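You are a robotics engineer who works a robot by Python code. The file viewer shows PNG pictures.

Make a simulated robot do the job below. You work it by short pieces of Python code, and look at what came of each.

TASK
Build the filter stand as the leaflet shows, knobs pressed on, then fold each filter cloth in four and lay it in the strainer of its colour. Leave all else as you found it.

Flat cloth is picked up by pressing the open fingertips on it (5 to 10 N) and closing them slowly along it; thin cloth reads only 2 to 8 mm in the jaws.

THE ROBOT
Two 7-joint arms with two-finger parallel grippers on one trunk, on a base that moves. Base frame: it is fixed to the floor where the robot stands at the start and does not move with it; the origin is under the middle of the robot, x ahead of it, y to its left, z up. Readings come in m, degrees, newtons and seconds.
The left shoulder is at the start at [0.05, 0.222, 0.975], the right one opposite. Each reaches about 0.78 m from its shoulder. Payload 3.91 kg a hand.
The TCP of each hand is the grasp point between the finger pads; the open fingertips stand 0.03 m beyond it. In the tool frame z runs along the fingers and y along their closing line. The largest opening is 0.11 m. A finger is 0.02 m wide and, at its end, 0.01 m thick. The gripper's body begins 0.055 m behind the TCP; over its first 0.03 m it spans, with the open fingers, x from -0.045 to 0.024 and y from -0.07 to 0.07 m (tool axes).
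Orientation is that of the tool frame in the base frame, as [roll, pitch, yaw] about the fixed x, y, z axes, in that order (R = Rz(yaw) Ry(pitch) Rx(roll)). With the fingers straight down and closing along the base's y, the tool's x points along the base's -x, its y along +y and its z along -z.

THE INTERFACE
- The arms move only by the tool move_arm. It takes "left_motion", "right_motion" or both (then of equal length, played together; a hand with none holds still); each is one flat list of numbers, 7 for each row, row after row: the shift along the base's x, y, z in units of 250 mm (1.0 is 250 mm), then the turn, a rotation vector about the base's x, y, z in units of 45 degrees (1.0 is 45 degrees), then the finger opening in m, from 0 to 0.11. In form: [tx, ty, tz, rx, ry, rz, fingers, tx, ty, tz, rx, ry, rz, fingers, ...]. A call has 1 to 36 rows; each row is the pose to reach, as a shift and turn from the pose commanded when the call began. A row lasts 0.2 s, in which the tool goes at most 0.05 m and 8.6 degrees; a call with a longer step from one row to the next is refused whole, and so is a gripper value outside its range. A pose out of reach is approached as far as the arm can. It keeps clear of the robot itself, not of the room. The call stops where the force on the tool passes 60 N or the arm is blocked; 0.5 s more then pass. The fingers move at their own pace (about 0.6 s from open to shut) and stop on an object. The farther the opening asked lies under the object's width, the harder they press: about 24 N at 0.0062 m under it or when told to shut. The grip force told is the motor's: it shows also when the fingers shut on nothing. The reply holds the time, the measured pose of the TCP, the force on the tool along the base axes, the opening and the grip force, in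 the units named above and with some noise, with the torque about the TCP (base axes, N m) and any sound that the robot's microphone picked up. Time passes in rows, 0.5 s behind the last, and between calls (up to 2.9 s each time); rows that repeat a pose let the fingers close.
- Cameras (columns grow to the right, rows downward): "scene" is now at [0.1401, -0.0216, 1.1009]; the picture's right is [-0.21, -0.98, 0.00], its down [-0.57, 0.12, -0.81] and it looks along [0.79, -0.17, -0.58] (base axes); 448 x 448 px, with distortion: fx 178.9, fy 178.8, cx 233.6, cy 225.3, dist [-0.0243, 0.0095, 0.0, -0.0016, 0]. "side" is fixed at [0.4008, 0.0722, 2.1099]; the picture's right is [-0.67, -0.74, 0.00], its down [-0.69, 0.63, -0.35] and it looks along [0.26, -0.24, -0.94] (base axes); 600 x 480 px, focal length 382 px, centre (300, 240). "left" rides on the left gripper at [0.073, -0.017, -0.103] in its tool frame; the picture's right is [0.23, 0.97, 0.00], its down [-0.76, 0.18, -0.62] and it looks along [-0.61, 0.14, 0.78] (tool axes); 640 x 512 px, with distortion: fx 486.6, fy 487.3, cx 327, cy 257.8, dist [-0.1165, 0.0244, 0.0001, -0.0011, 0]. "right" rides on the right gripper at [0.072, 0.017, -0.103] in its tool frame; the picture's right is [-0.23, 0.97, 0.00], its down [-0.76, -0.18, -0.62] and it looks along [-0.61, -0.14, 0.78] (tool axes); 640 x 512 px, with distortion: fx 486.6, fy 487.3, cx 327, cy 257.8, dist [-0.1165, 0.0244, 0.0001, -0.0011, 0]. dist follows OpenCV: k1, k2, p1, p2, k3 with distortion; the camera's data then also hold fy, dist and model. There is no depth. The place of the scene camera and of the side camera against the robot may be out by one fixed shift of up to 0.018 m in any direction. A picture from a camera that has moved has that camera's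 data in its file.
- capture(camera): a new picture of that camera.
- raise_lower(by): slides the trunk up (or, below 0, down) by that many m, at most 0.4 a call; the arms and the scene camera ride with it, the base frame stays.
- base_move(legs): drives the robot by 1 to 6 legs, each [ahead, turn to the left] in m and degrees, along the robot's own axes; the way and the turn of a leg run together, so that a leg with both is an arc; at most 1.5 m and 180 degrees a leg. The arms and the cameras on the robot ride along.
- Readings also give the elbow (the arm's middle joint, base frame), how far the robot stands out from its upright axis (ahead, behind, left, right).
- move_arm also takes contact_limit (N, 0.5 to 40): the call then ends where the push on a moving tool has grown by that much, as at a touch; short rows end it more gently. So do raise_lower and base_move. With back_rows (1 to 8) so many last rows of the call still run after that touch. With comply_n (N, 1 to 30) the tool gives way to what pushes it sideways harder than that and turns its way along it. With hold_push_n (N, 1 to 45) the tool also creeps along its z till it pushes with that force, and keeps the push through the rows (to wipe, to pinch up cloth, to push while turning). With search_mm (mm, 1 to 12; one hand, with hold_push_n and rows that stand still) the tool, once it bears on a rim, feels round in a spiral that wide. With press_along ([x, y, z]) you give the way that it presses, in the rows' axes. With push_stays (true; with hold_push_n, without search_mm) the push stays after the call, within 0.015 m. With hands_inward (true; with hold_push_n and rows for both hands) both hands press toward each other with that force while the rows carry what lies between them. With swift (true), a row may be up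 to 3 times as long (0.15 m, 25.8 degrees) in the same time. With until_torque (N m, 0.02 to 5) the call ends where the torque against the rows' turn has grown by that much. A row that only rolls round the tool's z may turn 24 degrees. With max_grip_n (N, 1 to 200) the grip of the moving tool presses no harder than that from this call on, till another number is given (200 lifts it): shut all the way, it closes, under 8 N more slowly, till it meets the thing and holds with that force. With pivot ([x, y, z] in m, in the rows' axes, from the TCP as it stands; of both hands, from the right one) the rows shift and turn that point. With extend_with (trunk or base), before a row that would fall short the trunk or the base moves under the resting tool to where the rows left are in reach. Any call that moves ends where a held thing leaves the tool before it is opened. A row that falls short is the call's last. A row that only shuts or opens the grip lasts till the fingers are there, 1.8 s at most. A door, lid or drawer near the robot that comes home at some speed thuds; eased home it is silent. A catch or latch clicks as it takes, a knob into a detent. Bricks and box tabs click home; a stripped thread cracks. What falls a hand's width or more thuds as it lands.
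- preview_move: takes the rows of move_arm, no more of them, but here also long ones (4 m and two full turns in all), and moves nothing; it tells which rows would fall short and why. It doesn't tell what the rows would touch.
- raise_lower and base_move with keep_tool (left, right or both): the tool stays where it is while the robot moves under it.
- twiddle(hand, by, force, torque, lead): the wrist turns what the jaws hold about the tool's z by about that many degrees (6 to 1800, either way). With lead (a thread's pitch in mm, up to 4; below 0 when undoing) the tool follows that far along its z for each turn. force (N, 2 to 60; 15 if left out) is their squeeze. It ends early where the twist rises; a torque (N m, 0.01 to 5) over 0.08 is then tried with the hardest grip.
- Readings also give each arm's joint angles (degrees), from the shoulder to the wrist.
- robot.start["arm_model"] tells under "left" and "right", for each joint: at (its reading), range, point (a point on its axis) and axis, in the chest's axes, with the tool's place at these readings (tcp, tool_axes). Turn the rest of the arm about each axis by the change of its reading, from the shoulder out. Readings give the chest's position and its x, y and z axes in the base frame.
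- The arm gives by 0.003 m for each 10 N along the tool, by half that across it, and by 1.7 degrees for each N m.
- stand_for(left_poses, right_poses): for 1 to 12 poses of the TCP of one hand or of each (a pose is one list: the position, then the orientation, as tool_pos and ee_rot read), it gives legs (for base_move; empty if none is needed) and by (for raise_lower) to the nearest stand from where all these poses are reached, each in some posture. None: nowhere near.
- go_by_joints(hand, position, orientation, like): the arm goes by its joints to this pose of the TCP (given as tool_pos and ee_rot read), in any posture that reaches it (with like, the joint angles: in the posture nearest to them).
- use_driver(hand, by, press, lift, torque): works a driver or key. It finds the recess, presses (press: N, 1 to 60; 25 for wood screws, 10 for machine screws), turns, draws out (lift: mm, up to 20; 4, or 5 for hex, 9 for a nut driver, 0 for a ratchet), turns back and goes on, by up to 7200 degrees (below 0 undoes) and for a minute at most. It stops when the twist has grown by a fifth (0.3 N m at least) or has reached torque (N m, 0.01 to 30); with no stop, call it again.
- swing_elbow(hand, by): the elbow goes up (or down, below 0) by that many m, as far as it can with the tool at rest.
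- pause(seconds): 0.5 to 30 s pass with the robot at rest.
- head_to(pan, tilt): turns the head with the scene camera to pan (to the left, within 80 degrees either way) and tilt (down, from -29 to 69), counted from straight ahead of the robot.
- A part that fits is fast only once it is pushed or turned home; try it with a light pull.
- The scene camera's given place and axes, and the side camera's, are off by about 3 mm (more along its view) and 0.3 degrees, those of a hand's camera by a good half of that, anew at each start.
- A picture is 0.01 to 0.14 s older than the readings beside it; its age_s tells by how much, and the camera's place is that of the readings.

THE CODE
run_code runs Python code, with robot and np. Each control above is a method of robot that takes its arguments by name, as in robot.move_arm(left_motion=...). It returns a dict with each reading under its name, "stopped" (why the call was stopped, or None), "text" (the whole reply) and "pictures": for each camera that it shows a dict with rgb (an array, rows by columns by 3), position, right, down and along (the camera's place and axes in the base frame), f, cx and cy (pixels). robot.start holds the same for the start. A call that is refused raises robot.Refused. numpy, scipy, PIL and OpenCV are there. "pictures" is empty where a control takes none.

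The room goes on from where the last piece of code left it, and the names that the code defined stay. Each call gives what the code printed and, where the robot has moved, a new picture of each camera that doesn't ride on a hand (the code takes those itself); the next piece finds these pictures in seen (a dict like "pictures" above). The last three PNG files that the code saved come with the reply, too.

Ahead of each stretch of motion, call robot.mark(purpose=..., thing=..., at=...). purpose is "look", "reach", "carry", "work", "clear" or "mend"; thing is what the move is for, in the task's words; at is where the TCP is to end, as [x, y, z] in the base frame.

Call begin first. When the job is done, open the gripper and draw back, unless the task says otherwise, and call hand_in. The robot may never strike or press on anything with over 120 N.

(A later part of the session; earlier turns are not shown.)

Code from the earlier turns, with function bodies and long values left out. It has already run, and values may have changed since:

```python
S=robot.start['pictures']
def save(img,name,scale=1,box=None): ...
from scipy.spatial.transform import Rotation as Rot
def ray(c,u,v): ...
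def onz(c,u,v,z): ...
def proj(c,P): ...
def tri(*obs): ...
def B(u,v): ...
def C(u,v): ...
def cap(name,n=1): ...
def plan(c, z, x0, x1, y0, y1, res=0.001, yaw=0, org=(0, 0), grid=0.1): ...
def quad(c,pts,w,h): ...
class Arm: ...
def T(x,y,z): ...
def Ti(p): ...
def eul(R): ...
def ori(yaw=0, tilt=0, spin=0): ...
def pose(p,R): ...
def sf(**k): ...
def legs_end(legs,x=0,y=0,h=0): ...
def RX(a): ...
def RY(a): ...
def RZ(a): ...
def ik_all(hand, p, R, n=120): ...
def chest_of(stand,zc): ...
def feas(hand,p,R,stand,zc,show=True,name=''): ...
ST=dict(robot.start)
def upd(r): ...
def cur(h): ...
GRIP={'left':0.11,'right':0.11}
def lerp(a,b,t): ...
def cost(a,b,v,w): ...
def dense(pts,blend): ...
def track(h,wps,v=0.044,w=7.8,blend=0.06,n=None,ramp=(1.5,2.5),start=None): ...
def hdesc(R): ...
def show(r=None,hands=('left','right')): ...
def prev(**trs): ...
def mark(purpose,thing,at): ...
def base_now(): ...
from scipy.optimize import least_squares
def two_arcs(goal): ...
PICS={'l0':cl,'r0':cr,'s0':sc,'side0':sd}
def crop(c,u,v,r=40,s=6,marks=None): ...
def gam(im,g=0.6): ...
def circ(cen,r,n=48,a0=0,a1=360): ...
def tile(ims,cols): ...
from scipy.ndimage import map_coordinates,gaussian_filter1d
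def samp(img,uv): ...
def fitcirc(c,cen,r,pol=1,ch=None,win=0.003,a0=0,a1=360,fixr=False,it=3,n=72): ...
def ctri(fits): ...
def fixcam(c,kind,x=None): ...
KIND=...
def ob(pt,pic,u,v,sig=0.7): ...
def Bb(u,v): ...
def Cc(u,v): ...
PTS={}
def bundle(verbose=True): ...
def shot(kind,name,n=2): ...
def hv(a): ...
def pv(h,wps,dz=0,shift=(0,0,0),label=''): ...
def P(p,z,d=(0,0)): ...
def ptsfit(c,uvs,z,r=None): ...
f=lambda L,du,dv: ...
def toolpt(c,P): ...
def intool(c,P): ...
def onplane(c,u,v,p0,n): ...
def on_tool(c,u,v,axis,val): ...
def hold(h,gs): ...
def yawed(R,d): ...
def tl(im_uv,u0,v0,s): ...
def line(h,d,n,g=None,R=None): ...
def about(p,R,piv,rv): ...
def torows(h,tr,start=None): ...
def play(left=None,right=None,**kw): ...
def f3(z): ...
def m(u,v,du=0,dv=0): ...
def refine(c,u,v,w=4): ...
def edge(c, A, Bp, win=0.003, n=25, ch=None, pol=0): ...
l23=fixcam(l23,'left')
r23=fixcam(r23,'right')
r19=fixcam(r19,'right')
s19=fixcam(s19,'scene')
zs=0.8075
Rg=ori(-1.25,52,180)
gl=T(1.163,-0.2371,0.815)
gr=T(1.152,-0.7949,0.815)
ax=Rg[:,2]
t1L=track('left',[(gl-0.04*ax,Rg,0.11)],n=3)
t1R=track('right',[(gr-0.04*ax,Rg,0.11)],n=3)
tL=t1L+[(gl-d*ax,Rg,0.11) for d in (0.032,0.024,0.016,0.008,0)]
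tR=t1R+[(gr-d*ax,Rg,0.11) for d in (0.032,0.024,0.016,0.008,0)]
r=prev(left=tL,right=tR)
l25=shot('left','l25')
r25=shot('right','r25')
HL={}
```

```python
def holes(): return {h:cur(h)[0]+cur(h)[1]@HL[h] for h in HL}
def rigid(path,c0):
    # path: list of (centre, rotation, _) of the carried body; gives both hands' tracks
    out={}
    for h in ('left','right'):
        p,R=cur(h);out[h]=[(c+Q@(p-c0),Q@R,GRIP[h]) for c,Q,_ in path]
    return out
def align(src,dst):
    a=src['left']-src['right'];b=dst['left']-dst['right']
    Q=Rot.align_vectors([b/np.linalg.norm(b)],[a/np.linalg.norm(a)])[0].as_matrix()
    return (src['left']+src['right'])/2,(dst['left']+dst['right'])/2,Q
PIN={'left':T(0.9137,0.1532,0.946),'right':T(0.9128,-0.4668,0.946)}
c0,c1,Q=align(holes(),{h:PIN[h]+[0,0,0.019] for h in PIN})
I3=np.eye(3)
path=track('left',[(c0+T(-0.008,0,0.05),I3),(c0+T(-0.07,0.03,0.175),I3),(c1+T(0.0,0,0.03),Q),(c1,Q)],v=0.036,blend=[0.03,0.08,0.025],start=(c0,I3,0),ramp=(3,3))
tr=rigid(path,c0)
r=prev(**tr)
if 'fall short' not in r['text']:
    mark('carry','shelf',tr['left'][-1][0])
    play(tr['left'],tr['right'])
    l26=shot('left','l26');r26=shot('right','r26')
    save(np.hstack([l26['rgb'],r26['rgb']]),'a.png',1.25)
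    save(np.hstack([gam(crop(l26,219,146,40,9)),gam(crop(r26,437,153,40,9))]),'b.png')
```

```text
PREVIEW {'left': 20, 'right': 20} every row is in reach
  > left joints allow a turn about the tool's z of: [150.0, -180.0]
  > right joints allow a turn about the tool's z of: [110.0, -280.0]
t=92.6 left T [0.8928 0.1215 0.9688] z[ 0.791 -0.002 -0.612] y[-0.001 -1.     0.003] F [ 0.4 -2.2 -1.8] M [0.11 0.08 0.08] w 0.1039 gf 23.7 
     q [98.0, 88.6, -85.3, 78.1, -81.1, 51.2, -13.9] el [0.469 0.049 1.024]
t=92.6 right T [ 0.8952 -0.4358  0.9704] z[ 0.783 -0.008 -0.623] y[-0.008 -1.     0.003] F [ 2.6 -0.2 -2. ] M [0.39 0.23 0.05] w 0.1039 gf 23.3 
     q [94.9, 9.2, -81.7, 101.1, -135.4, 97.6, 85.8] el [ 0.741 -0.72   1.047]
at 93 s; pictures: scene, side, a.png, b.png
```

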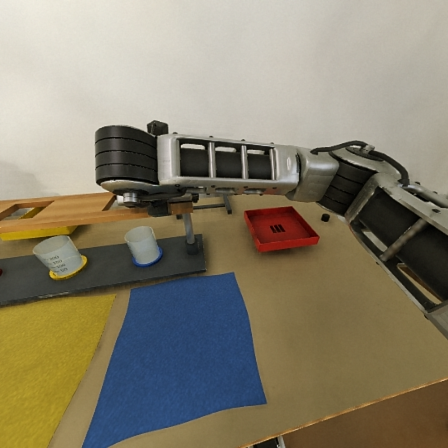

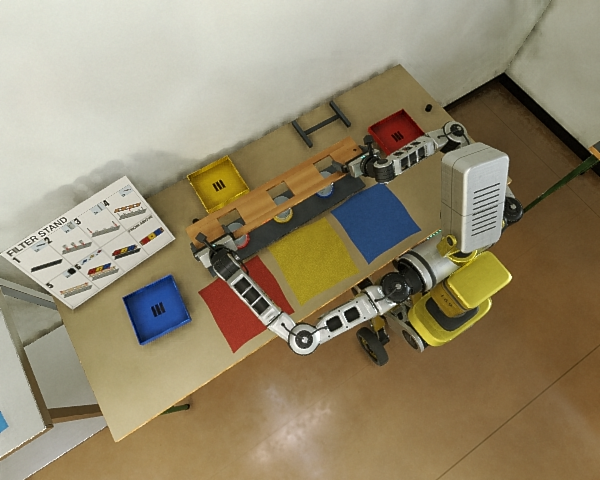

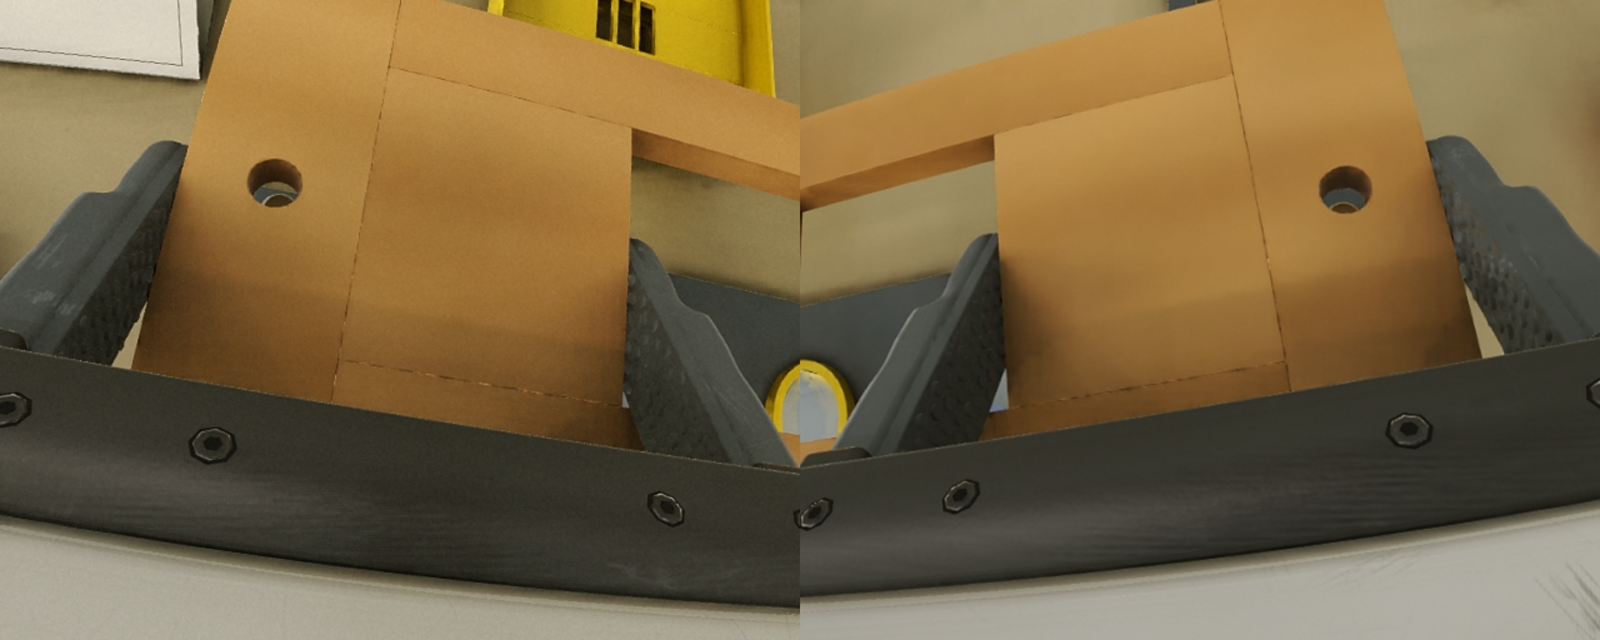

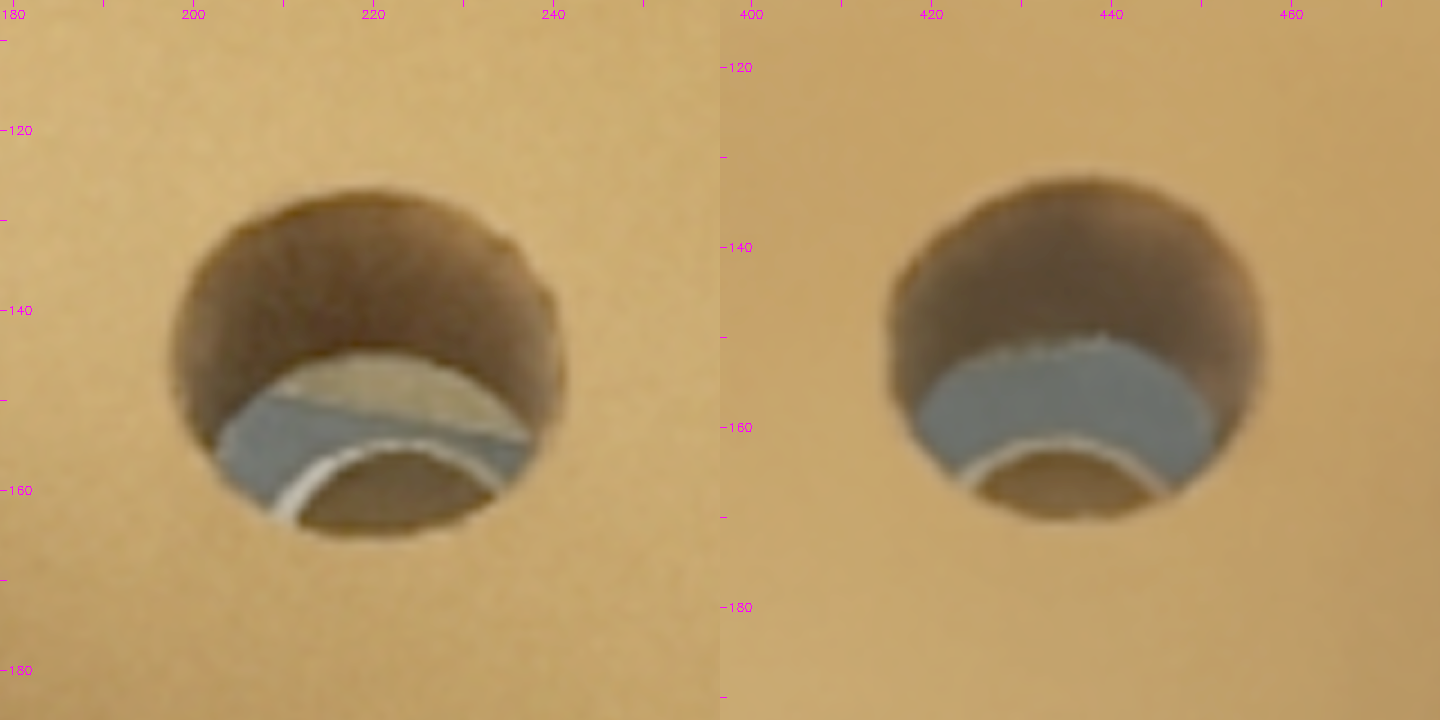

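```python
dst={};src={}
for h,c,pts in (('left',l26,tl([(297,520),(335,475),(400,450),(460,464),(497,496)],179,106,9)),('right',r26,tl([(973-720,490),(1010-720,462),(1060-720,449),(1115-720,464),(1155-720,494)],397,113,9))):
    p,rr,e=fitcirc(c,toolpt(c,HL[h])[0],0.0058,1,(1,0,0),win=0.001);HL[h]=intool(c,p)
    q=ptsfit(c,pts,0.946,0.00375);print(h,'hole',Ti(p),rr,'pin',Ti(q[0]),q[2],'d',Ti(q[0]-p));src[h]=p;dst[h]=q[0]
```

```text
left hole [0.9137 0.1534 0.9643] 0.005888038825481917 pin [0.9155 0.153  0.946 ] 8.539001606325215e-05 d [ 0.0018 -0.0004 -0.0183]
right hole [ 0.9134 -0.4669  0.9653] 0.0057390442196221724 pin [ 0.9143 -0.4674  0.946 ] 8.316264115087102e-05 d [ 0.0009 -0.0005 -0.0193]
at 93 s; pictures: none, as the robot has not moved
```

```python
d2={h:src[h]+(dst[h]-src[h])*0.8 for h in src}
for h in d2: d2[h][2]=0.9648
c0,c1,Q=align(src,d2)
path=[(c1+[0,0,-x],Q,0) for x in (0.002,0.005,0.008,0.011,0.015,0.020,0.025,0.029,0.032,0.0345)]
tr=rigid(path,c0)
mark('carry','shelf',tr['left'][-2][0])
play(tr['left'],tr['right'],contact_limit=7)
print({h:Ti(v) for h,v in holes().items()})
l27=shot('left','l27');r27=shot('right','r27')
save(np.hstack([l27['rgb'],r27['rgb']]),'a.png',1.25)
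save(np.hstack([gam(crop(l27,219,136,50,7)),gam(crop(r27,437,143,50,7))]),'b.png')
```

```text
STOPPED: stopped in row 10 (right hand): the force on the tool changed by as much as was asked; the commanded pose now lies on the row's line, as far along as the tool got
  > left joints allow a turn about the tool's z of: [150.0, -180.0]
  > right joints allow a turn about the tool's z of: [100.0, -290.0]
  > stopped in row 10 (right hand): the force on the tool changed by as much as was asked; the commanded pose now lies on the row's line, as far along as the tool got
t=95.3 left T [0.8944 0.1209 0.9388] z[ 0.791 -0.004 -0.612] y[-0.002 -1.     0.004] F [-0.2 -2.2  0.1] M [0.25 0.04 0.25] w 0.1039 gf 23.8 
     q [94.2, 89.3, -87.3, 78.9, -79.1, 45.6, -15.1] el [0.466 0.049 1.021]
t=95.3 right T [ 0.8961 -0.4363  0.9407] z[ 0.784 -0.008 -0.621] y[-0.008 -1.     0.003] F [ 1.5 -0.3 -1.5] M [ 0.41  0.1  -0.26] w 0.1039 gf 23.3 
     q [92.0, 9.6, -84.4, 102.1, -138.7, 96.2, 87.8] el [ 0.742 -0.722  1.031]
{'left': array([0.9153, 0.1528, 0.9342]), 'right': array([ 0.9143, -0.4675,  0.9356])}
at 95 s; pictures: scene, side, a.png, b.png
```

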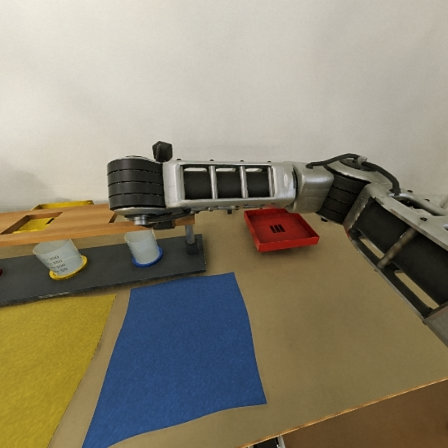

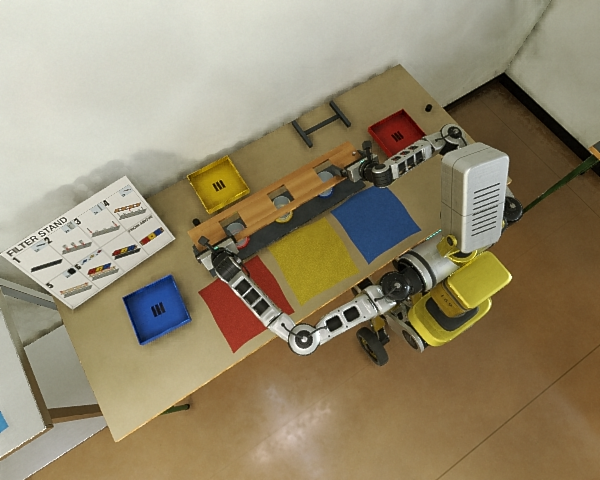

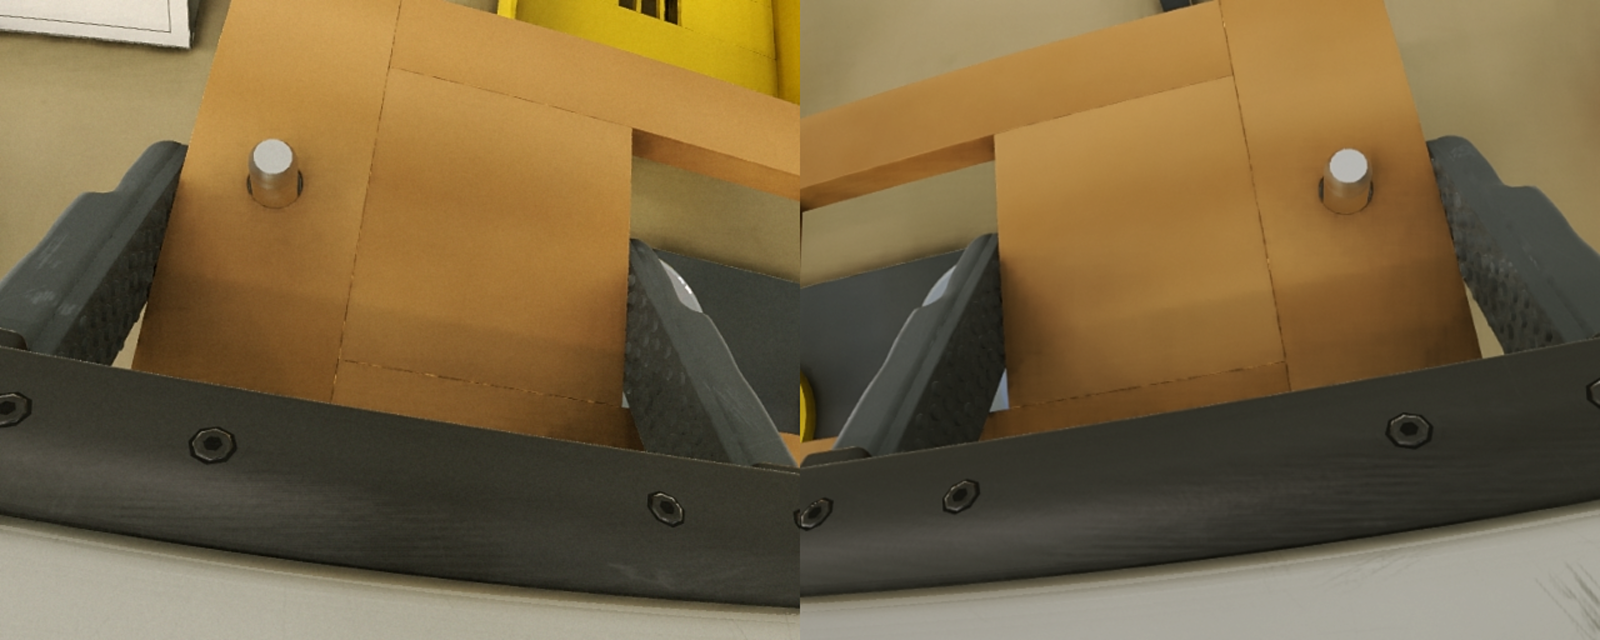

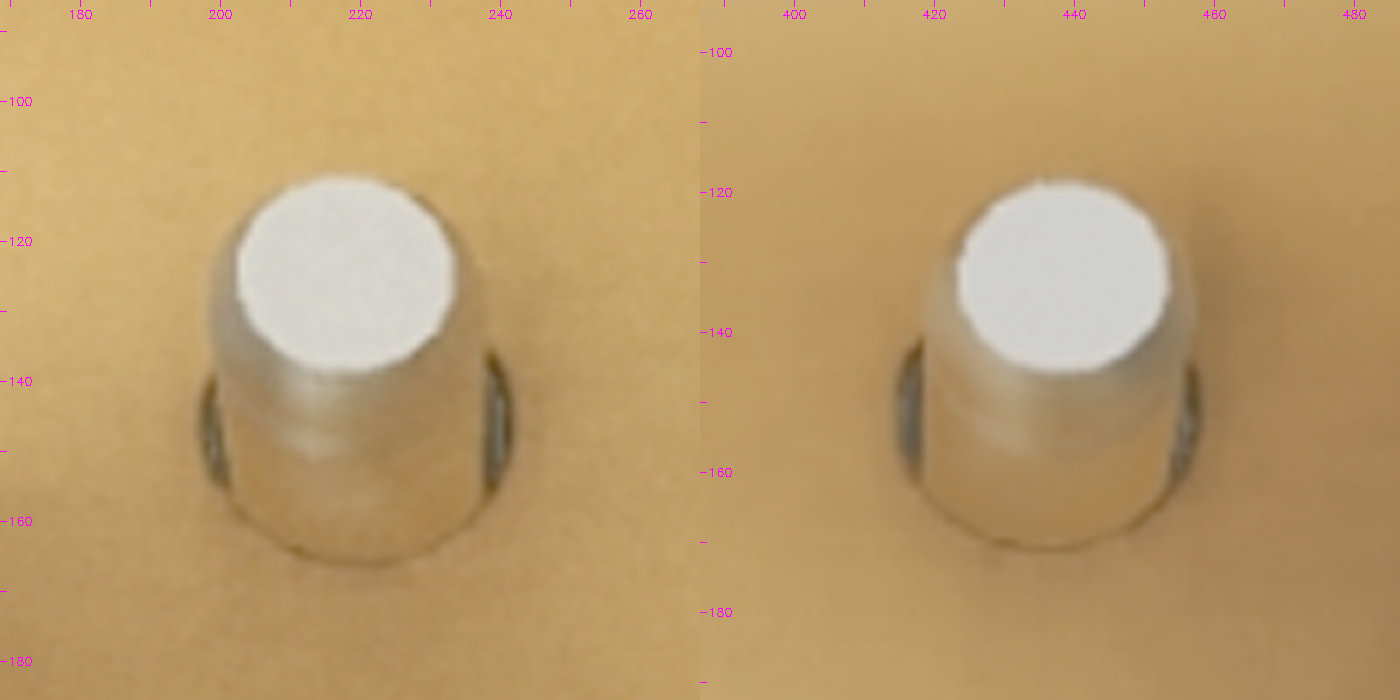

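```python
r19=fixcam(r19,'right')
k2,rk,e=fitcirc(r19,onz(r19,*m(1358,42,800),0.799),0.012,1,None,a0=-100,a1=80);print('knob2',Ti(k2),rk,e)
print(Ti(tri((r19,*m(1358,42,800)),(s19,(963+.5)/3-.5,(685+.5)/3-.5))[0]))
k2=Ti(k2)
pL,RL=cur('left');pR,RR=cur('right')
RK=ori(-22,22,180);preK=P(k2,0.789)-0.095*RK[:,2]
GRIP['left']=GRIP['right']=0.11
tR=[(pR,RR,0.11)]+track('right',[(pR-0.05*RR[:,2]+[0,0,0.02],RR),(T(0.87,-0.62,1.0),ori(-8,42,180),0.08),(preK+[0,0,0.04],RK,0.05),(preK,RK,0.05)],blend=[0.03,0.12,0.04],ramp=(3,2.5))
tL=[(pL,RL,0.11)]+track('left',[(pL-0.05*RL[:,2]+[0,0,0.02],RL),(T(0.83,-0.16,1.05),ori(10,20,180),0.05)],blend=0.03,ramp=(3,2.5))
r=prev(left=tL+[tL[-1]]*(len(tR)-len(tL)),right=tR)
if 'fall short' not in r['text']:
    mark('reach','knob',preK)
    play(tL,tR)
    l28=shot('left','l28');r28=shot('right','r28');s28=shot('scene','s28')
    save(np.hstack([l28['rgb'],r28['rgb']]),'a.png',1.25)
    save(gam(crop(r28,325,130,60,8)),'b.png')
```

```text
knob2 [ 0.9904 -0.9454  0.799 ] 0.012777233214930796 5.951314319791075e-05
[ 0.9922 -0.9443  0.7988]
PREVIEW {'left': 18, 'right': 18} every row is in reach
  > left joints allow a turn about the tool's z of: [220.0, -120.0]
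  > right joints allow a turn about the tool's z of: [140.0, -200.0]
t=100.4 left T [ 0.8301 -0.1601  1.0503] z[ 0.334  0.063 -0.94 ] y[ 0.177 -0.984 -0.003] F [-0.4  0.4 -0.3] M [-0.03 -0.06  0.07] w 0.0515 gf 0.1 
     q [110.3, 61.2, -74.0, 104.1, -88.2, 108.4, 52.2] el [0.591 0.004 1.081]
t=100.4 right T [ 0.9582 -0.9315  0.8763] z[ 0.358 -0.13  -0.924] y[-0.367 -0.93  -0.011] F [ 1.5 -0.9  1. ] M [0.18 0.17 0.15] w 0.0508 gf 0.1 
     q [83.7, 60.9, -73.9, 73.0, -107.7, 80.1, 33.1] el [ 0.608 -0.943  1.008]
at 100 s; pictures: scene, side, a.png, b.png
```

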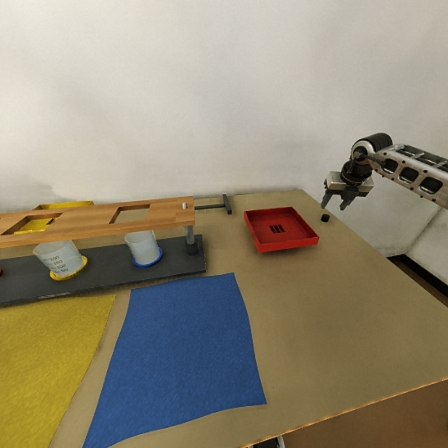

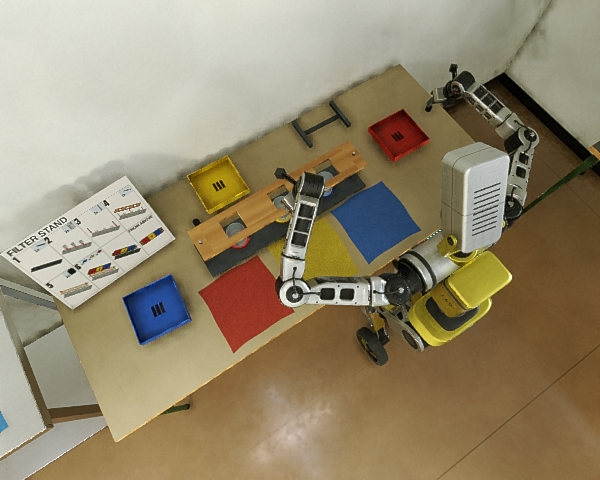

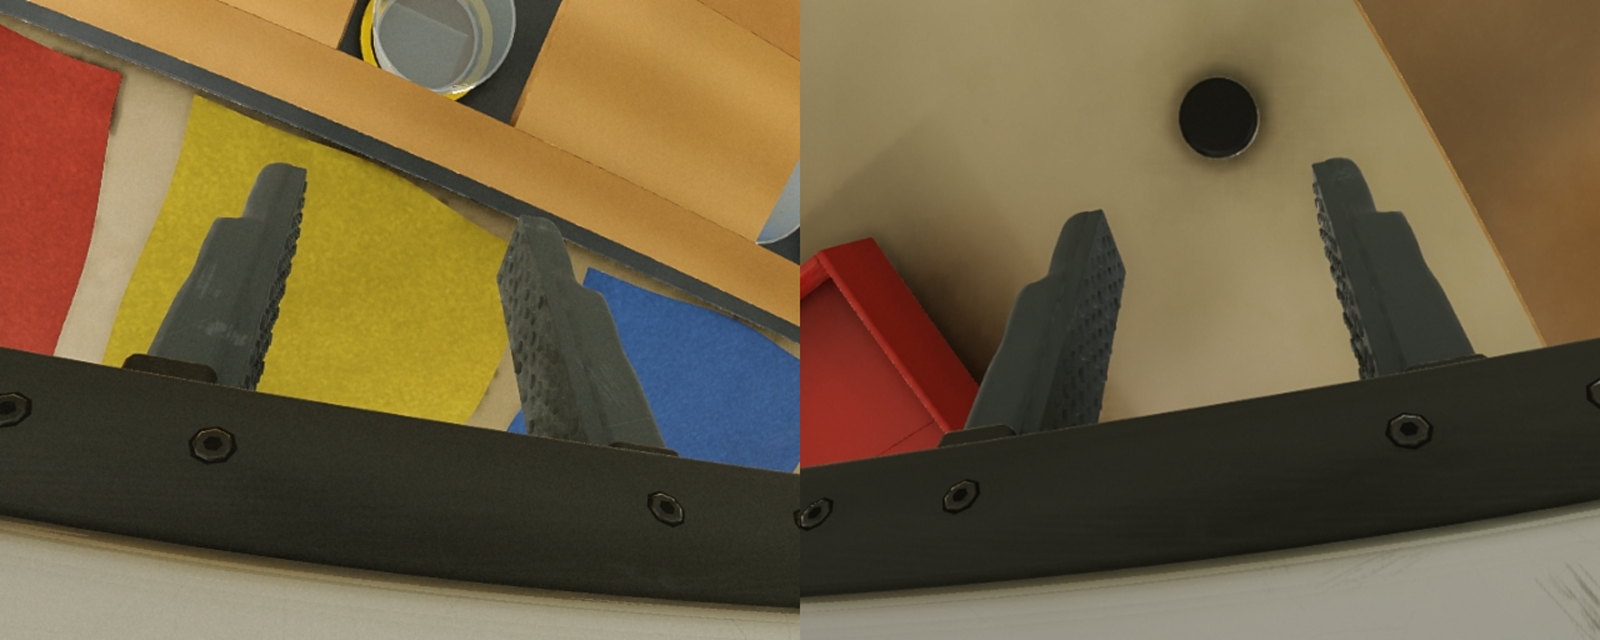

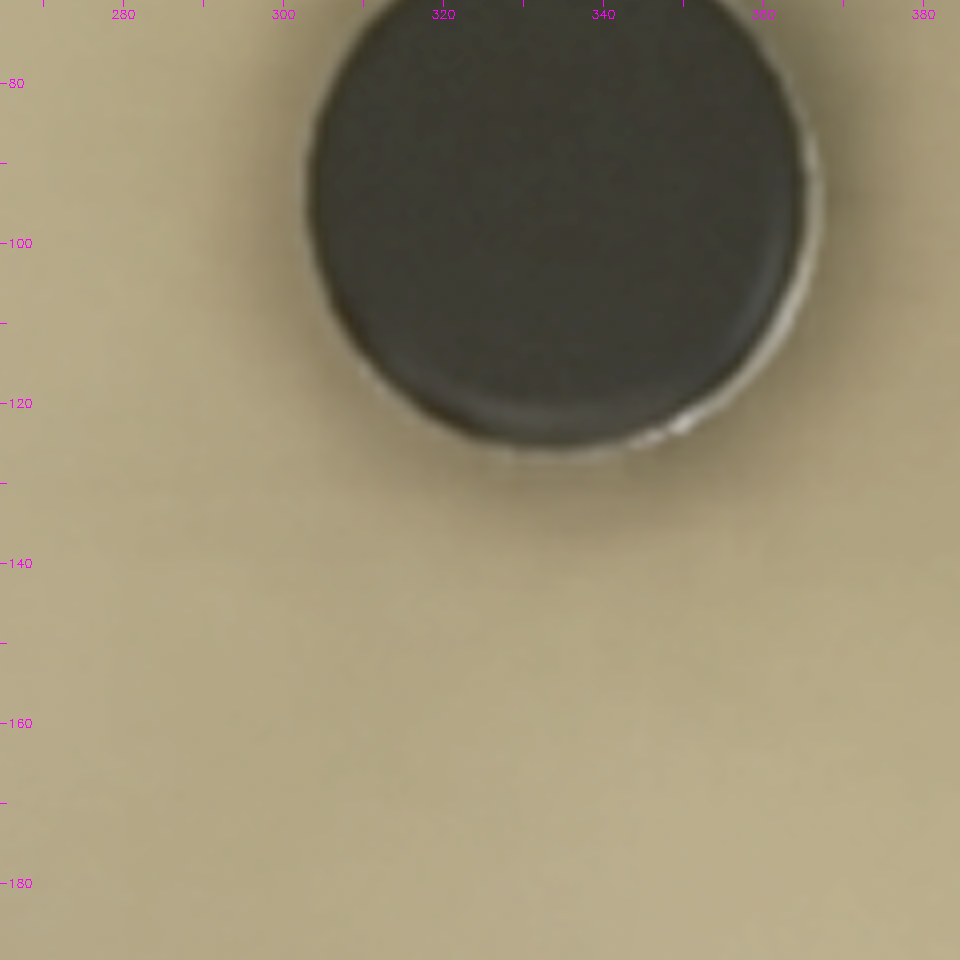

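```python
l0=fixcam(PICS['l0'],'left')
kb=ptsfit(l0,tl([(1248-1100,205),(1290-1100,150),(1375-1100,120),(1450-1100,140),(1493-1100,205)],329,272,11),0.779);print('knob1 foot',Ti(kb[0]),kb[1:])
for z in (0.797,0.80,0.803):
    kt=ptsfit(l0,tl([(1250-1100,345),(1290-1100,420),(1375-1100,450),(1465-1100,420),(1508-1100,345),(1375-1100,259)],329,272,11),z);print('knob1 top',Ti(kt[0]),kt[1:])
kk,rk,e=fitcirc(r28,onz(r28,334,94,0.799),0.0125,1,None,win=0.001);print('knob2',Ti(kk),rk,e)
tilt=22;k2=Ti(kk)
def knob_grasp(k,R,tilt):
    z=0.7815+0.03*np.cos(np.radians(tilt))+0.01*np.sin(np.radians(tilt))
    ctr=P(k,0.790);return ctr-R[:,2]*(z-0.790)/np.cos(np.radians(tilt))
g=knob_grasp(k2,RK,22);print(Ti(g))
tR=track('right',[(g,RK,0.04)],v=0.025)
tR+=[(g,RK,x) for x in (0.033,0.029,0.026,0.023,0.019)]
r=prev(right=tR)
if 'fall short' not in r['text']:
    mark('reach','knob',g)
    play(right=tR,max_grip_n=7.5)
    r29=shot('right','r29')
    save(gam(crop(r29,325,190,100,5)),'a.png')
```

```text
knob1 foot [1.0622 0.132  0.779 ] (np.float64(0.012150403325166984), np.float64(0.0003294515751678332))
knob1 top [1.0641 0.1326 0.797 ] (np.float64(0.012556466572851152), np.float64(0.00041334194161123973))
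knob1 top [1.0614 0.1317 0.8   ] (np.float64(0.01245589755388896), np.float64(0.0004100313449269515))
knob1 top [1.0586 0.1308 0.803 ] (np.float64(0.012355328534929834), np.float64(0.00040672074825436055))
knob2 [ 0.9919 -0.9466  0.799 ] 0.012523690205876611 5.865551014803665e-05
[ 0.9832 -0.9431  0.8131]
PREVIEW {'right': 10} every row is in reach
  > right joints allow a turn about the tool's z of: [140.0, -200.0]
t=103.2 right T [ 0.9831 -0.9436  0.8134] z[ 0.345 -0.137 -0.928] y[-0.374 -0.927 -0.002] F [ 1.1 -0.5  1.4] M [0.16 0.02 0.13] w 0.0256 gf 7.5 
     q [78.1, 55.1, -75.2, 61.5, -108.7, 71.9, 29.2] el [ 0.629 -0.925  0.987]
at 103 s; pictures: scene, side, a.png
```

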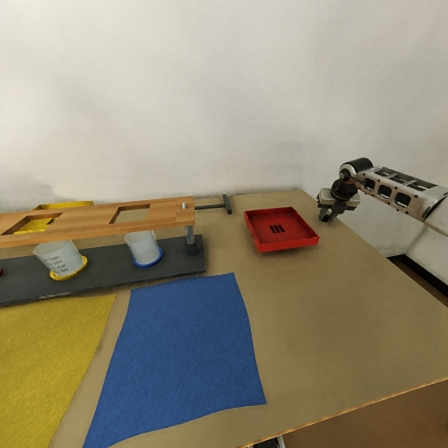

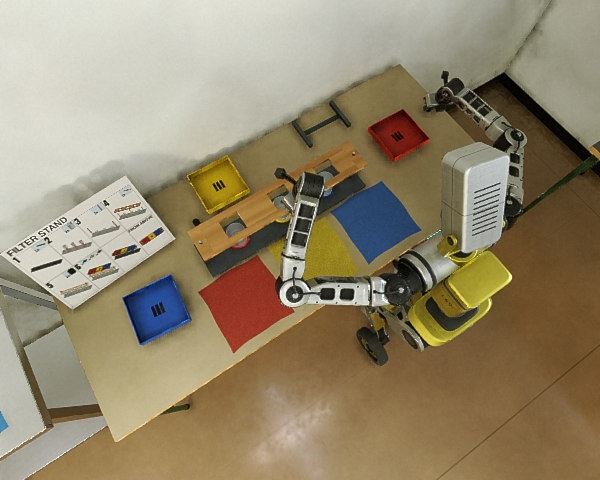

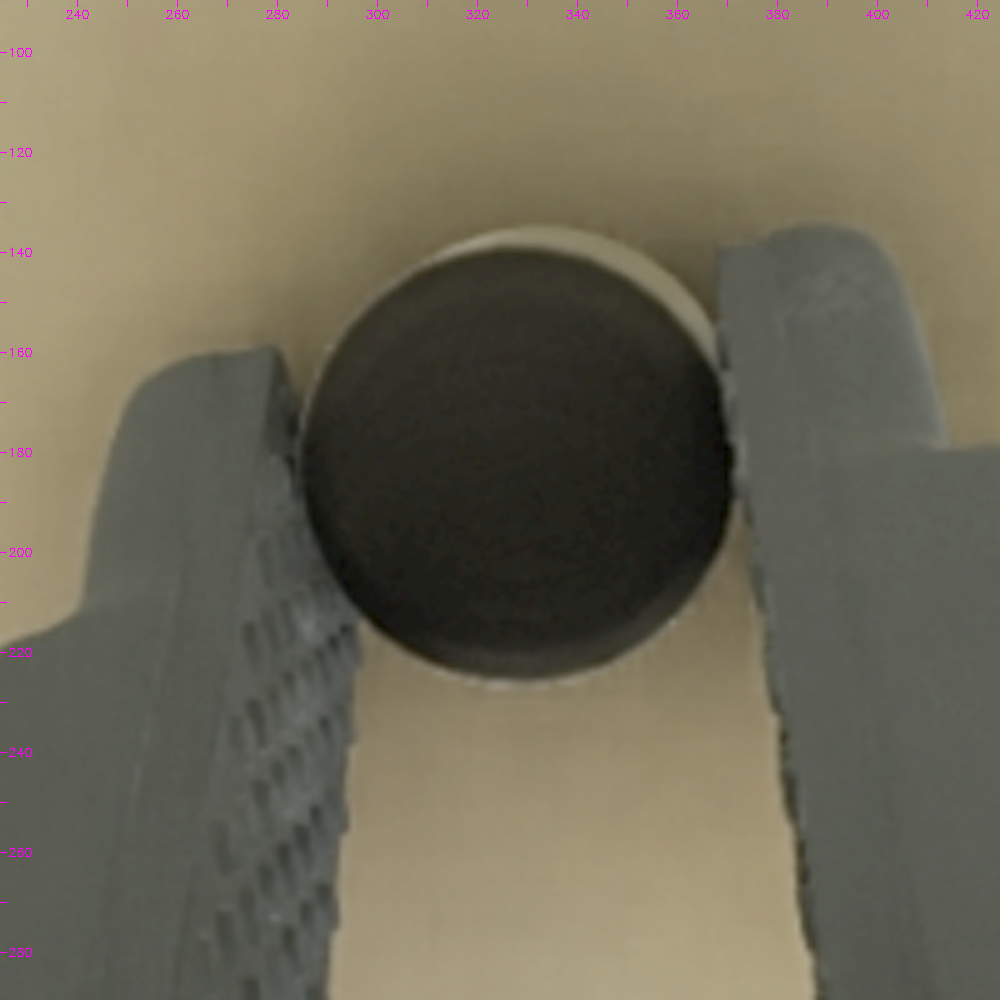

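```python
kk,rk,e=fitcirc(r29,onz(r29,328.5,182,0.799),0.0125,1,None,win=0.001,a0=60,a1=250);print('knob2',Ti(kk),rk,e)
kk=ptsfit(r29,tl([(303,470),(365,310),(515,246),(670,315),(733,465),(670,622),(525,680),(370,622)],225,90,5),0.799);print(Ti(kk[0]),kk[1:])
KB=intool(r29,kk[0]-[0,0,0.02]);print(KB)      # middle of the knob's underside in the tool
pin=fitcirc(r27,onz(r27,438.5,132,0.946),0.00375,-1,(0,0,1),win=0.0008);print('pin',Ti(pin[0]),pin[1:])
pR,RR=cur('right');RRk=RR.copy();R2=yawed(RR,37)
a=pin[0]+[0,0,0.012]-T(*(0.024*hv(15)))-R2@KB
GRIP['right']=0.0
tR=[(pR,RR,0.0)]+track('right',[(pR+T(-0.01,0.01,0.10),RR),(T(0.89,-0.60,1.01),yawed(RR,28)),(a,R2)],blend=[0.06,0.1])
r=prev(right=tR)
if 'fall short' not in r['text']:
    mark('carry','knob',pin[0]-[0,0,0.013]-R2@KB)
    play(right=tR,max_grip_n=200)
    r30=shot('right','r30');c=r30
    pin2=fitcirc(c,pin[0],0.00375,-1,(0,0,1),win=0.002);print('pin',Ti(pin2[0]),pin2[1:])
    save(gam(crop(r30,325,150,100,5,np.vstack([proj(c,circ(pin2[0],pin2[1],12)),proj(c,circ(toolpt(c,KB)[0]+[0,0,0.02],kk[1],24))]))),'a.png')
```

```text
knob2 [ 0.9926 -0.947   0.799 ] 0.012592954187945826 4.231089458699779e-05
[ 0.9925 -0.947   0.799 ] (np.float64(0.012441695810379466), np.float64(0.00013154047651213648))
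[-0.0035 -0.0003  0.0356]
pin [ 0.915  -0.4678  0.946 ] (np.float64(0.0038142645576921996), np.float64(3.165478965668525e-05))
PREVIEW {'right': 16} every row is in reach
  > right joints allow a turn about the tool's z of: [120.0, -230.0]
t=107.0 right T [ 0.8824 -0.4771  0.9929] z[ 0.36   0.097 -0.928] y[ 0.256 -0.967 -0.002] F [ 0.  -1.4  0.2] M [0.3  0.04 0.01] w 0.025 gf 23.0 
     q [99.7, 15.9, -73.9, 89.4, -99.6, 97.4, 57.4] el [ 0.732 -0.756  1.074]
pin [ 0.9139 -0.4671  0.946 ] (np.float64(0.003824734699812999), np.float64(3.053034185263724e-05))
at 107 s; pictures: scene, side, a.png
```

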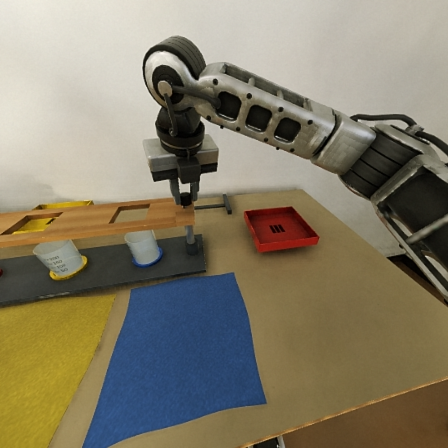

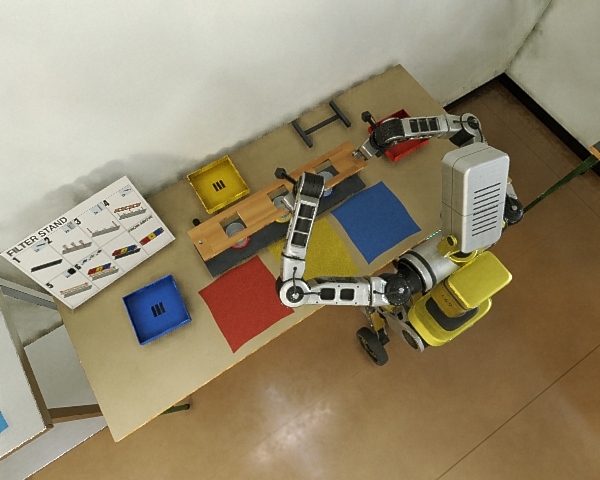

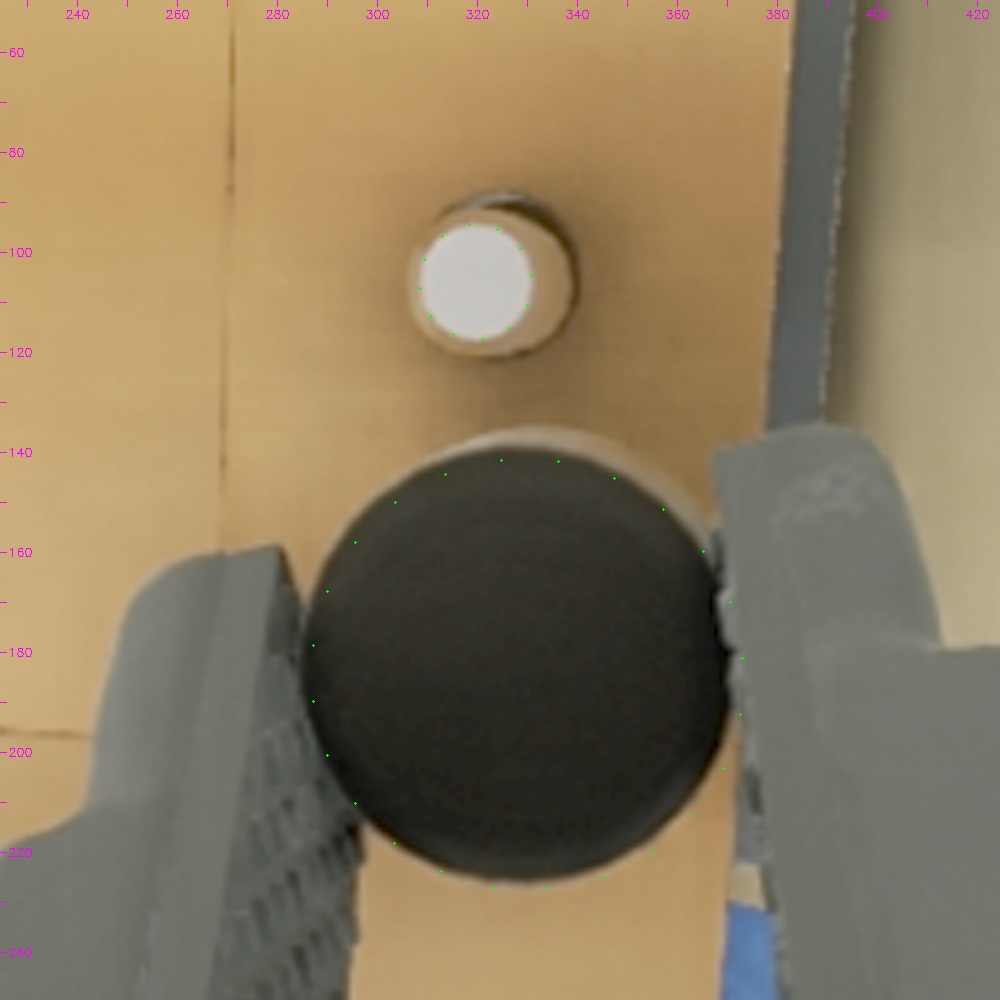

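```python
def camA(c):
    c=c.get('raw',c);A=np.stack([c['right'],c['down'],c['along']],1).astype(float);U,_,Vt=np.linalg.svd(A);return np.array(c['position'],float),U@Vt
MOUNT={}
for h in ('left','right'):
    ps=[];Rs=[]
    for k,c in PICS.items():
        if KIND[k]==h and 'tool' in c:
            p,R=c['tool'];o,A=camA(c);ps.append((o-p)@R);Rs.append(R.T@A)
    ps=np.array(ps);Rm=Rot.from_matrix(np.array(Rs)).mean();print(h,len(ps),np.median(ps,0),ps.std(0),np.degrees((Rot.from_matrix(np.array(Rs))*Rm.inv()).magnitude()).round(2))
    p0=np.array(robot.start[h+'_tool_pos']);R0=Rot.from_euler('xyz',robot.start[h+'_ee_rot'],degrees=True).as_matrix();o,A=camA(S[h]);print((o-p0)@R0,np.degrees((Rot.from_matrix(R0.T@A)*Rm.inv()).as_rotvec()))
    MOUNT[h]=((o-p0)@R0,R0.T@A)
def tool_of(c,h):
    o,A=camA(c);R=A@MOUNT[h][1].T;return o-R@MOUNT[h][0],R
for k,c in (('r29',r29),('r30',r30)): 
    p,R=tool_of(c,'right');print(k,Ti(p-c['tool'][0]),np.degrees(Rot.from_matrix(R@c['tool'][1].T).as_rotvec()))
for i in range(3):
    c=cap('right');p,R=tool_of(c,'right');print(Ti(p),eul(R))
print(robot.capture(camera='right').keys())
```

```text
left 28 [ 0.0718 -0.0171 -0.1033] [0.0005 0.0005 0.0003] [0.11 0.07 0.1  0.07 0.03 0.07 0.1  0.05 0.08 0.05 0.04 0.04 0.09 0.03 0.03 0.05 0.06 0.07 0.08 0.08 0.05 0.04 0.03 0.03 0.09 0.06 0.04 0.06]
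[ 0.0733 -0.0165 -0.1032] [-0.0211 -0.0249  0.0423]
right 17 [ 0.072   0.0158 -0.1035] [0.0007 0.0006 0.0003] [0.09 0.04 0.09 0.07 0.04 0.04 0.06 0.04 0.08 0.06 0.08 0.07 0.03 0.07 0.04 0.06 0.05]
[ 0.0728  0.0183 -0.1031] [ 0.017  -0.0383  0.0216]
r29 [-0.0004  0.0027 -0.0002] [-0.0131  0.0055 -0.0378]
r30 [-0.0014  0.0025 -0.0001] [ 0.025  -0.0144  0.0286]
[ 0.8811 -0.4746  0.9928] [-179.8747  -21.9168    5.6192]
[ 0.8811 -0.4746  0.9928] [-179.8747  -21.9168    5.6192]
[ 0.8811 -0.4746  0.9928] [-179.8747  -21.9168    5.6192]
dict_keys(['stopped', 'text', 'taken', 'pictures'])
at 107 s; pictures: none, as the robot has not moved
```

```python
for h in ('left','right'):
    for k,c in PICS.items():
        if KIND[k]==h and 'tool' in c:
            p,R=c['tool'];o,A=camA(c);nom=np.array([0.0725,-0.017 if h=='left' else 0.017,-0.1033]);print(k,(((o-p)@R-nom)*1000).round(1),(Ti(o-p-R@nom)*1000).round(1),hdesc(R))
```

```text
l1 [1.1 0.1 0.1] [-1.1  0.1 -0.1] z[-0.002  0.    -1.   ] y[-0.  1.  0.]
l2 [-0.   0.9  0.3] [-0.9  0.3 -0.3] z[ 0.003 -0.001 -1.   ] y[-0.965  0.261 -0.003]
l3 [-0.1  0.9  0.2] [-0.9  0.3 -0.2] z[ 0.003 -0.008 -1.   ] y[-0.968  0.252 -0.005]
l4 [-0.   0.9  0.2] [-0.9  0.2 -0.2] z[ 0.004 -0.006 -1.   ] y[-0.968  0.252 -0.005]
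l5 [-1.  -0.   0.3] [-1.   0.4 -0.3] z[ 0.005  0.004 -1.   ] y[-0.342 -0.94  -0.005]
l6 [-1.   0.1  0.2] [-0.9  0.2 -0.2] z[ 0.004  0.002 -1.   ] y[-0.342 -0.94  -0.003]
l7 [-0.9  0.2  0.2] [-0.9  0.1 -0.2] z[ 0.006  0.001 -1.   ] y[-0.342 -0.94  -0.003]
l8 [-0.5 -0.6 -0.2] [-0.8 -0.  -0.1] z[ 0.323  0.376 -0.869] y[ 0.767 -0.642  0.008]
l9 [-0.5 -0.8 -0.1] [-0.9  0.1 -0.2] z[ 0.318  0.386 -0.866] y[ 0.767 -0.642 -0.005]
l10 [-1.   0.1 -0.4] [-1.   0.4 -0.1] z[ 0.454 -0.205 -0.867] y[-0.423 -0.906 -0.008]
l11 [-0.9  0.2 -0.3] [-0.9  0.2 -0.2] z[ 0.456 -0.208 -0.865] y[-0.424 -0.906 -0.006]
l12 [-0.6 -0.5  0. ] [-0.8  0.2 -0.2] z[ 0.235  0.135 -0.963] y[ 0.498 -0.867  0.   ]
l13 [-0.6 -0.6 -0.1] [-0.8  0.2 -0.1] z[ 0.241  0.141 -0.96 ] y[ 0.506 -0.863  0.   ]
l14 [-0.9 -0.   0. ] [-0.9  0.  -0.3] z[ 0.284 -0.009 -0.959] y[-0.027 -1.     0.002]
l15 [-0.8 -0.2 -0.1] [-0.8  0.2 -0.2] z[ 0.277 -0.007 -0.961] y[-0.026 -1.     0.   ]
l16 [-0.9 -0.2 -0. ] [-0.8  0.2 -0.2] z[ 0.281 -0.006 -0.96 ] y[-0.026 -1.    -0.002]
l17 [-0.2 -1.   0.2] [-1.   0.3 -0.3] z[ 0.119  0.239 -0.964] y[ 0.905 -0.424  0.007]
l18 [-0.1 -0.8  0.2] [-0.7  0.3 -0.2] z[ 0.113  0.253 -0.961] y[ 0.905 -0.424 -0.005]
l19 [-0.9  0.3  0. ] [-0.9  0.1 -0.3] z[ 0.258 -0.106 -0.96 ] y[-0.39  -0.921 -0.003]
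l20 [-0.9  0.3 -0.2] [-1.   0.1 -0.1] z[ 0.258 -0.106 -0.96 ] y[-0.39  -0.921 -0.003]
l21 [-1.   0.1 -0.1] [-0.9  0.3 -0.2] z[ 0.252 -0.103 -0.962] y[-0.39  -0.921 -0.003]
l22 [-0.6 -0.1 -0.6] [-0.8  0.1 -0.2] z[ 0.796 -0.018 -0.605] y[-0.025 -1.    -0.003]
l23 [-0.7 -0.3 -0.4] [-0.8  0.3 -0.4] z[ 0.796 -0.018 -0.605] y[-0.025 -1.    -0.003]
l24 [-0.8 -0.2 -0.5] [-0.9  0.2 -0.3] z[ 0.789 -0.017 -0.614] y[-0.018 -1.     0.004]
l25 [-0.8 -0.1 -0.5] [-0.9  0.1 -0.3] z[ 0.789 -0.015 -0.614] y[-0.016 -1.     0.003]
l26 [-0.6 -0.1 -0.5] [-0.8  0.1 -0.2] z[ 0.791 -0.002 -0.612] y[-0.001 -1.     0.003]
l27 [-0.7 -0.1 -0.6] [-0.9  0.1 -0.2] z[ 0.791 -0.004 -0.612] y[-0.002 -1.     0.004]
l28 [-0.9 -0.5  0.1] [-0.9  0.3 -0.4] z[ 0.334  0.063 -0.94 ] y[ 0.177 -0.984 -0.003]
r1 [0.7 1.1 0.1] [-0.7  1.1 -0.1] z[-0.007  0.    -1.   ] y[ 0.005  1.    -0.   ]
r2 [ 1.2 -0.7  0.2] [-0.8  1.2 -0.2] z[-0.001 -0.004 -1.   ] y[ 0.996  0.092 -0.002]
r3 [ 1.1 -0.7  0.3] [-0.8  1.1 -0.3] z[-0.     0.003 -1.   ] y[0.996 0.084 0.   ]
r5 [-0.  -1.4  0.2] [-0.6  1.3 -0.2] z[-0.002 -0.001 -1.   ] y[ 0.418 -0.909  0.   ]
r6 [-0.1 -1.5  0.2] [-0.8  1.3 -0.2] z[-0.002  0.001 -1.   ] y[ 0.418 -0.909 -0.002]
r7 [-0.1 -1.4  0.2] [-0.7  1.3 -0.2] z[-0.002 -0.001 -1.   ] y[ 0.418 -0.909  0.   ]
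r8 [-0.7 -1.1 -0.1] [-0.7  1.1 -0.3] z[ 0.499 -0.003 -0.867] y[ 0.003 -1.     0.005]
r19 [-0.6 -1.4 -0.3] [-0.7  1.4 -0. ] z[ 0.505 -0.001 -0.863] y[ 0.006 -1.     0.005]
r22 [-0.7 -1.2 -0.4] [-0.7  1.2 -0.3] z[ 0.799 -0.02  -0.6  ] y[-0.024 -1.     0.001]
r23 [-0.5 -1.1 -0.3] [-0.6  1.1 -0.2] z[ 0.8   -0.021 -0.599] y[-0.026 -1.     0.001]
r24 [-0.7 -1.1 -0.5] [-0.8  1.1 -0.2] z[ 0.784 -0.011 -0.621] y[-0.017 -1.    -0.003]
r25 [-0.5 -1.2 -0.5] [-0.7  1.3 -0.1] z[ 0.784 -0.01  -0.621] y[-0.015 -1.    -0.003]
r26 [-0.5 -1.2 -0.4] [-0.6  1.2 -0.2] z[ 0.783 -0.008 -0.623] y[-0.008 -1.     0.003]
r27 [-0.5 -1.4 -0.4] [-0.6  1.4 -0.1] z[ 0.784 -0.008 -0.621] y[-0.008 -1.     0.003]
r28 [-1.  -1.  -0.3] [-0.6  1.4 -0.1] z[ 0.358 -0.13  -0.924] y[-0.367 -0.93  -0.011]
r29 [-1.  -1.  -0.2] [-0.6  1.3 -0.2] z[ 0.345 -0.137 -0.928] y[-0.374 -0.927 -0.002]
r30 [-0.4 -1.3  0. ] [-0.7  1.2 -0.2] z[ 0.36   0.097 -0.928] y[ 0.256 -0.967 -0.002]
at 107 s; pictures: none, as the robot has not moved
```

```python
BIAS={'left':T(-0.0009,0.0002,-0.0002),'right':T(-0.0007,0.00125,-0.0002)}
def cur(h): return np.array(ST[h+'_tool_pos'],float)+BIAS[h],Rot.from_euler('xyz',ST[h+'_ee_rot'],degrees=True).as_matrix()
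for k,c in PICS.items():
    if 'tool' in c and not c.get('biased'):
        c['tool']=(c['tool'][0]+BIAS[KIND[k]],c['tool'][1]);c['biased']=True
        if 'raw' in c: c['raw']['tool']=c['tool']
c=r30;KB=intool(r29,kk[0]-[0,0,0.02]);print(KB)
k30=ptsfit(c,tl([(303,470),(365,310),(515,246),(668,315),(731,465),(668,622),(523,682),(370,622)],225,50+40,5),toolpt(c,KB)[0][2]+0.02);print('knob seen',Ti(k30[0]),'pred',Ti(toolpt(c,KB)[0]))
pR,RR=cur('right');kb=pR+RR@KB
d=pin2[0]-kb;print(Ti(d))
tgt=pR+d      # knob's underside at the pin's tip
tR=track('right',[(tgt+[0,0,0.005],RR)],v=0.012)
mark('carry','knob',tgt-[0,0,0.013])
r=play(right=tR+[(tgt+[0,0,z],RR,0.0) for z in (0.003,0.001,-0.001,-0.003,-0.005,-0.007,-0.009,-0.011,-0.013,-0.015)],contact_limit=8)
pR,RR=cur('right');print('underside',Ti(pR+RR@KB))
r31=shot('right','r31');s31=shot('scene','s31',3)
save(np.hstack([gam(crop(r31,325,180,90,4)),gam(crop(s31,186,200,30,12))]),'a.png')
```

```text
[-0.0024  0.0006  0.0359]
knob seen [ 0.8925 -0.4736  0.9785] pred [ 0.8926 -0.4735  0.9585]
[ 0.0212  0.0064 -0.0125]
STOPPED: stopped in row 14 (right hand): the force on the tool changed by as much as was asked; the commanded pose now lies on the row's line, as far along as the tool got
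  > right joints allow a turn about the tool's z of: [120.0, -220.0]
  > stopped in row 14 (right hand): the force on the tool changed by as much as was asked; the commanded pose now lies on the row's line, as far along as the tool got
t=110.6 right T [ 0.903  -0.4694  0.9721] z[ 0.359  0.096 -0.928] y[ 0.254 -0.967 -0.002] F [ 1.4 -0.5  1.4] M [-0.06  0.26  0.07] w 0.025 gf 23.4 
     q [97.8, 14.2, -75.7, 85.0, -102.0, 94.4, 54.7] el [ 0.736 -0.746  1.064]
underside [ 0.9138 -0.4672  0.9379]
at 111 s; pictures: scene, side, a.png
```

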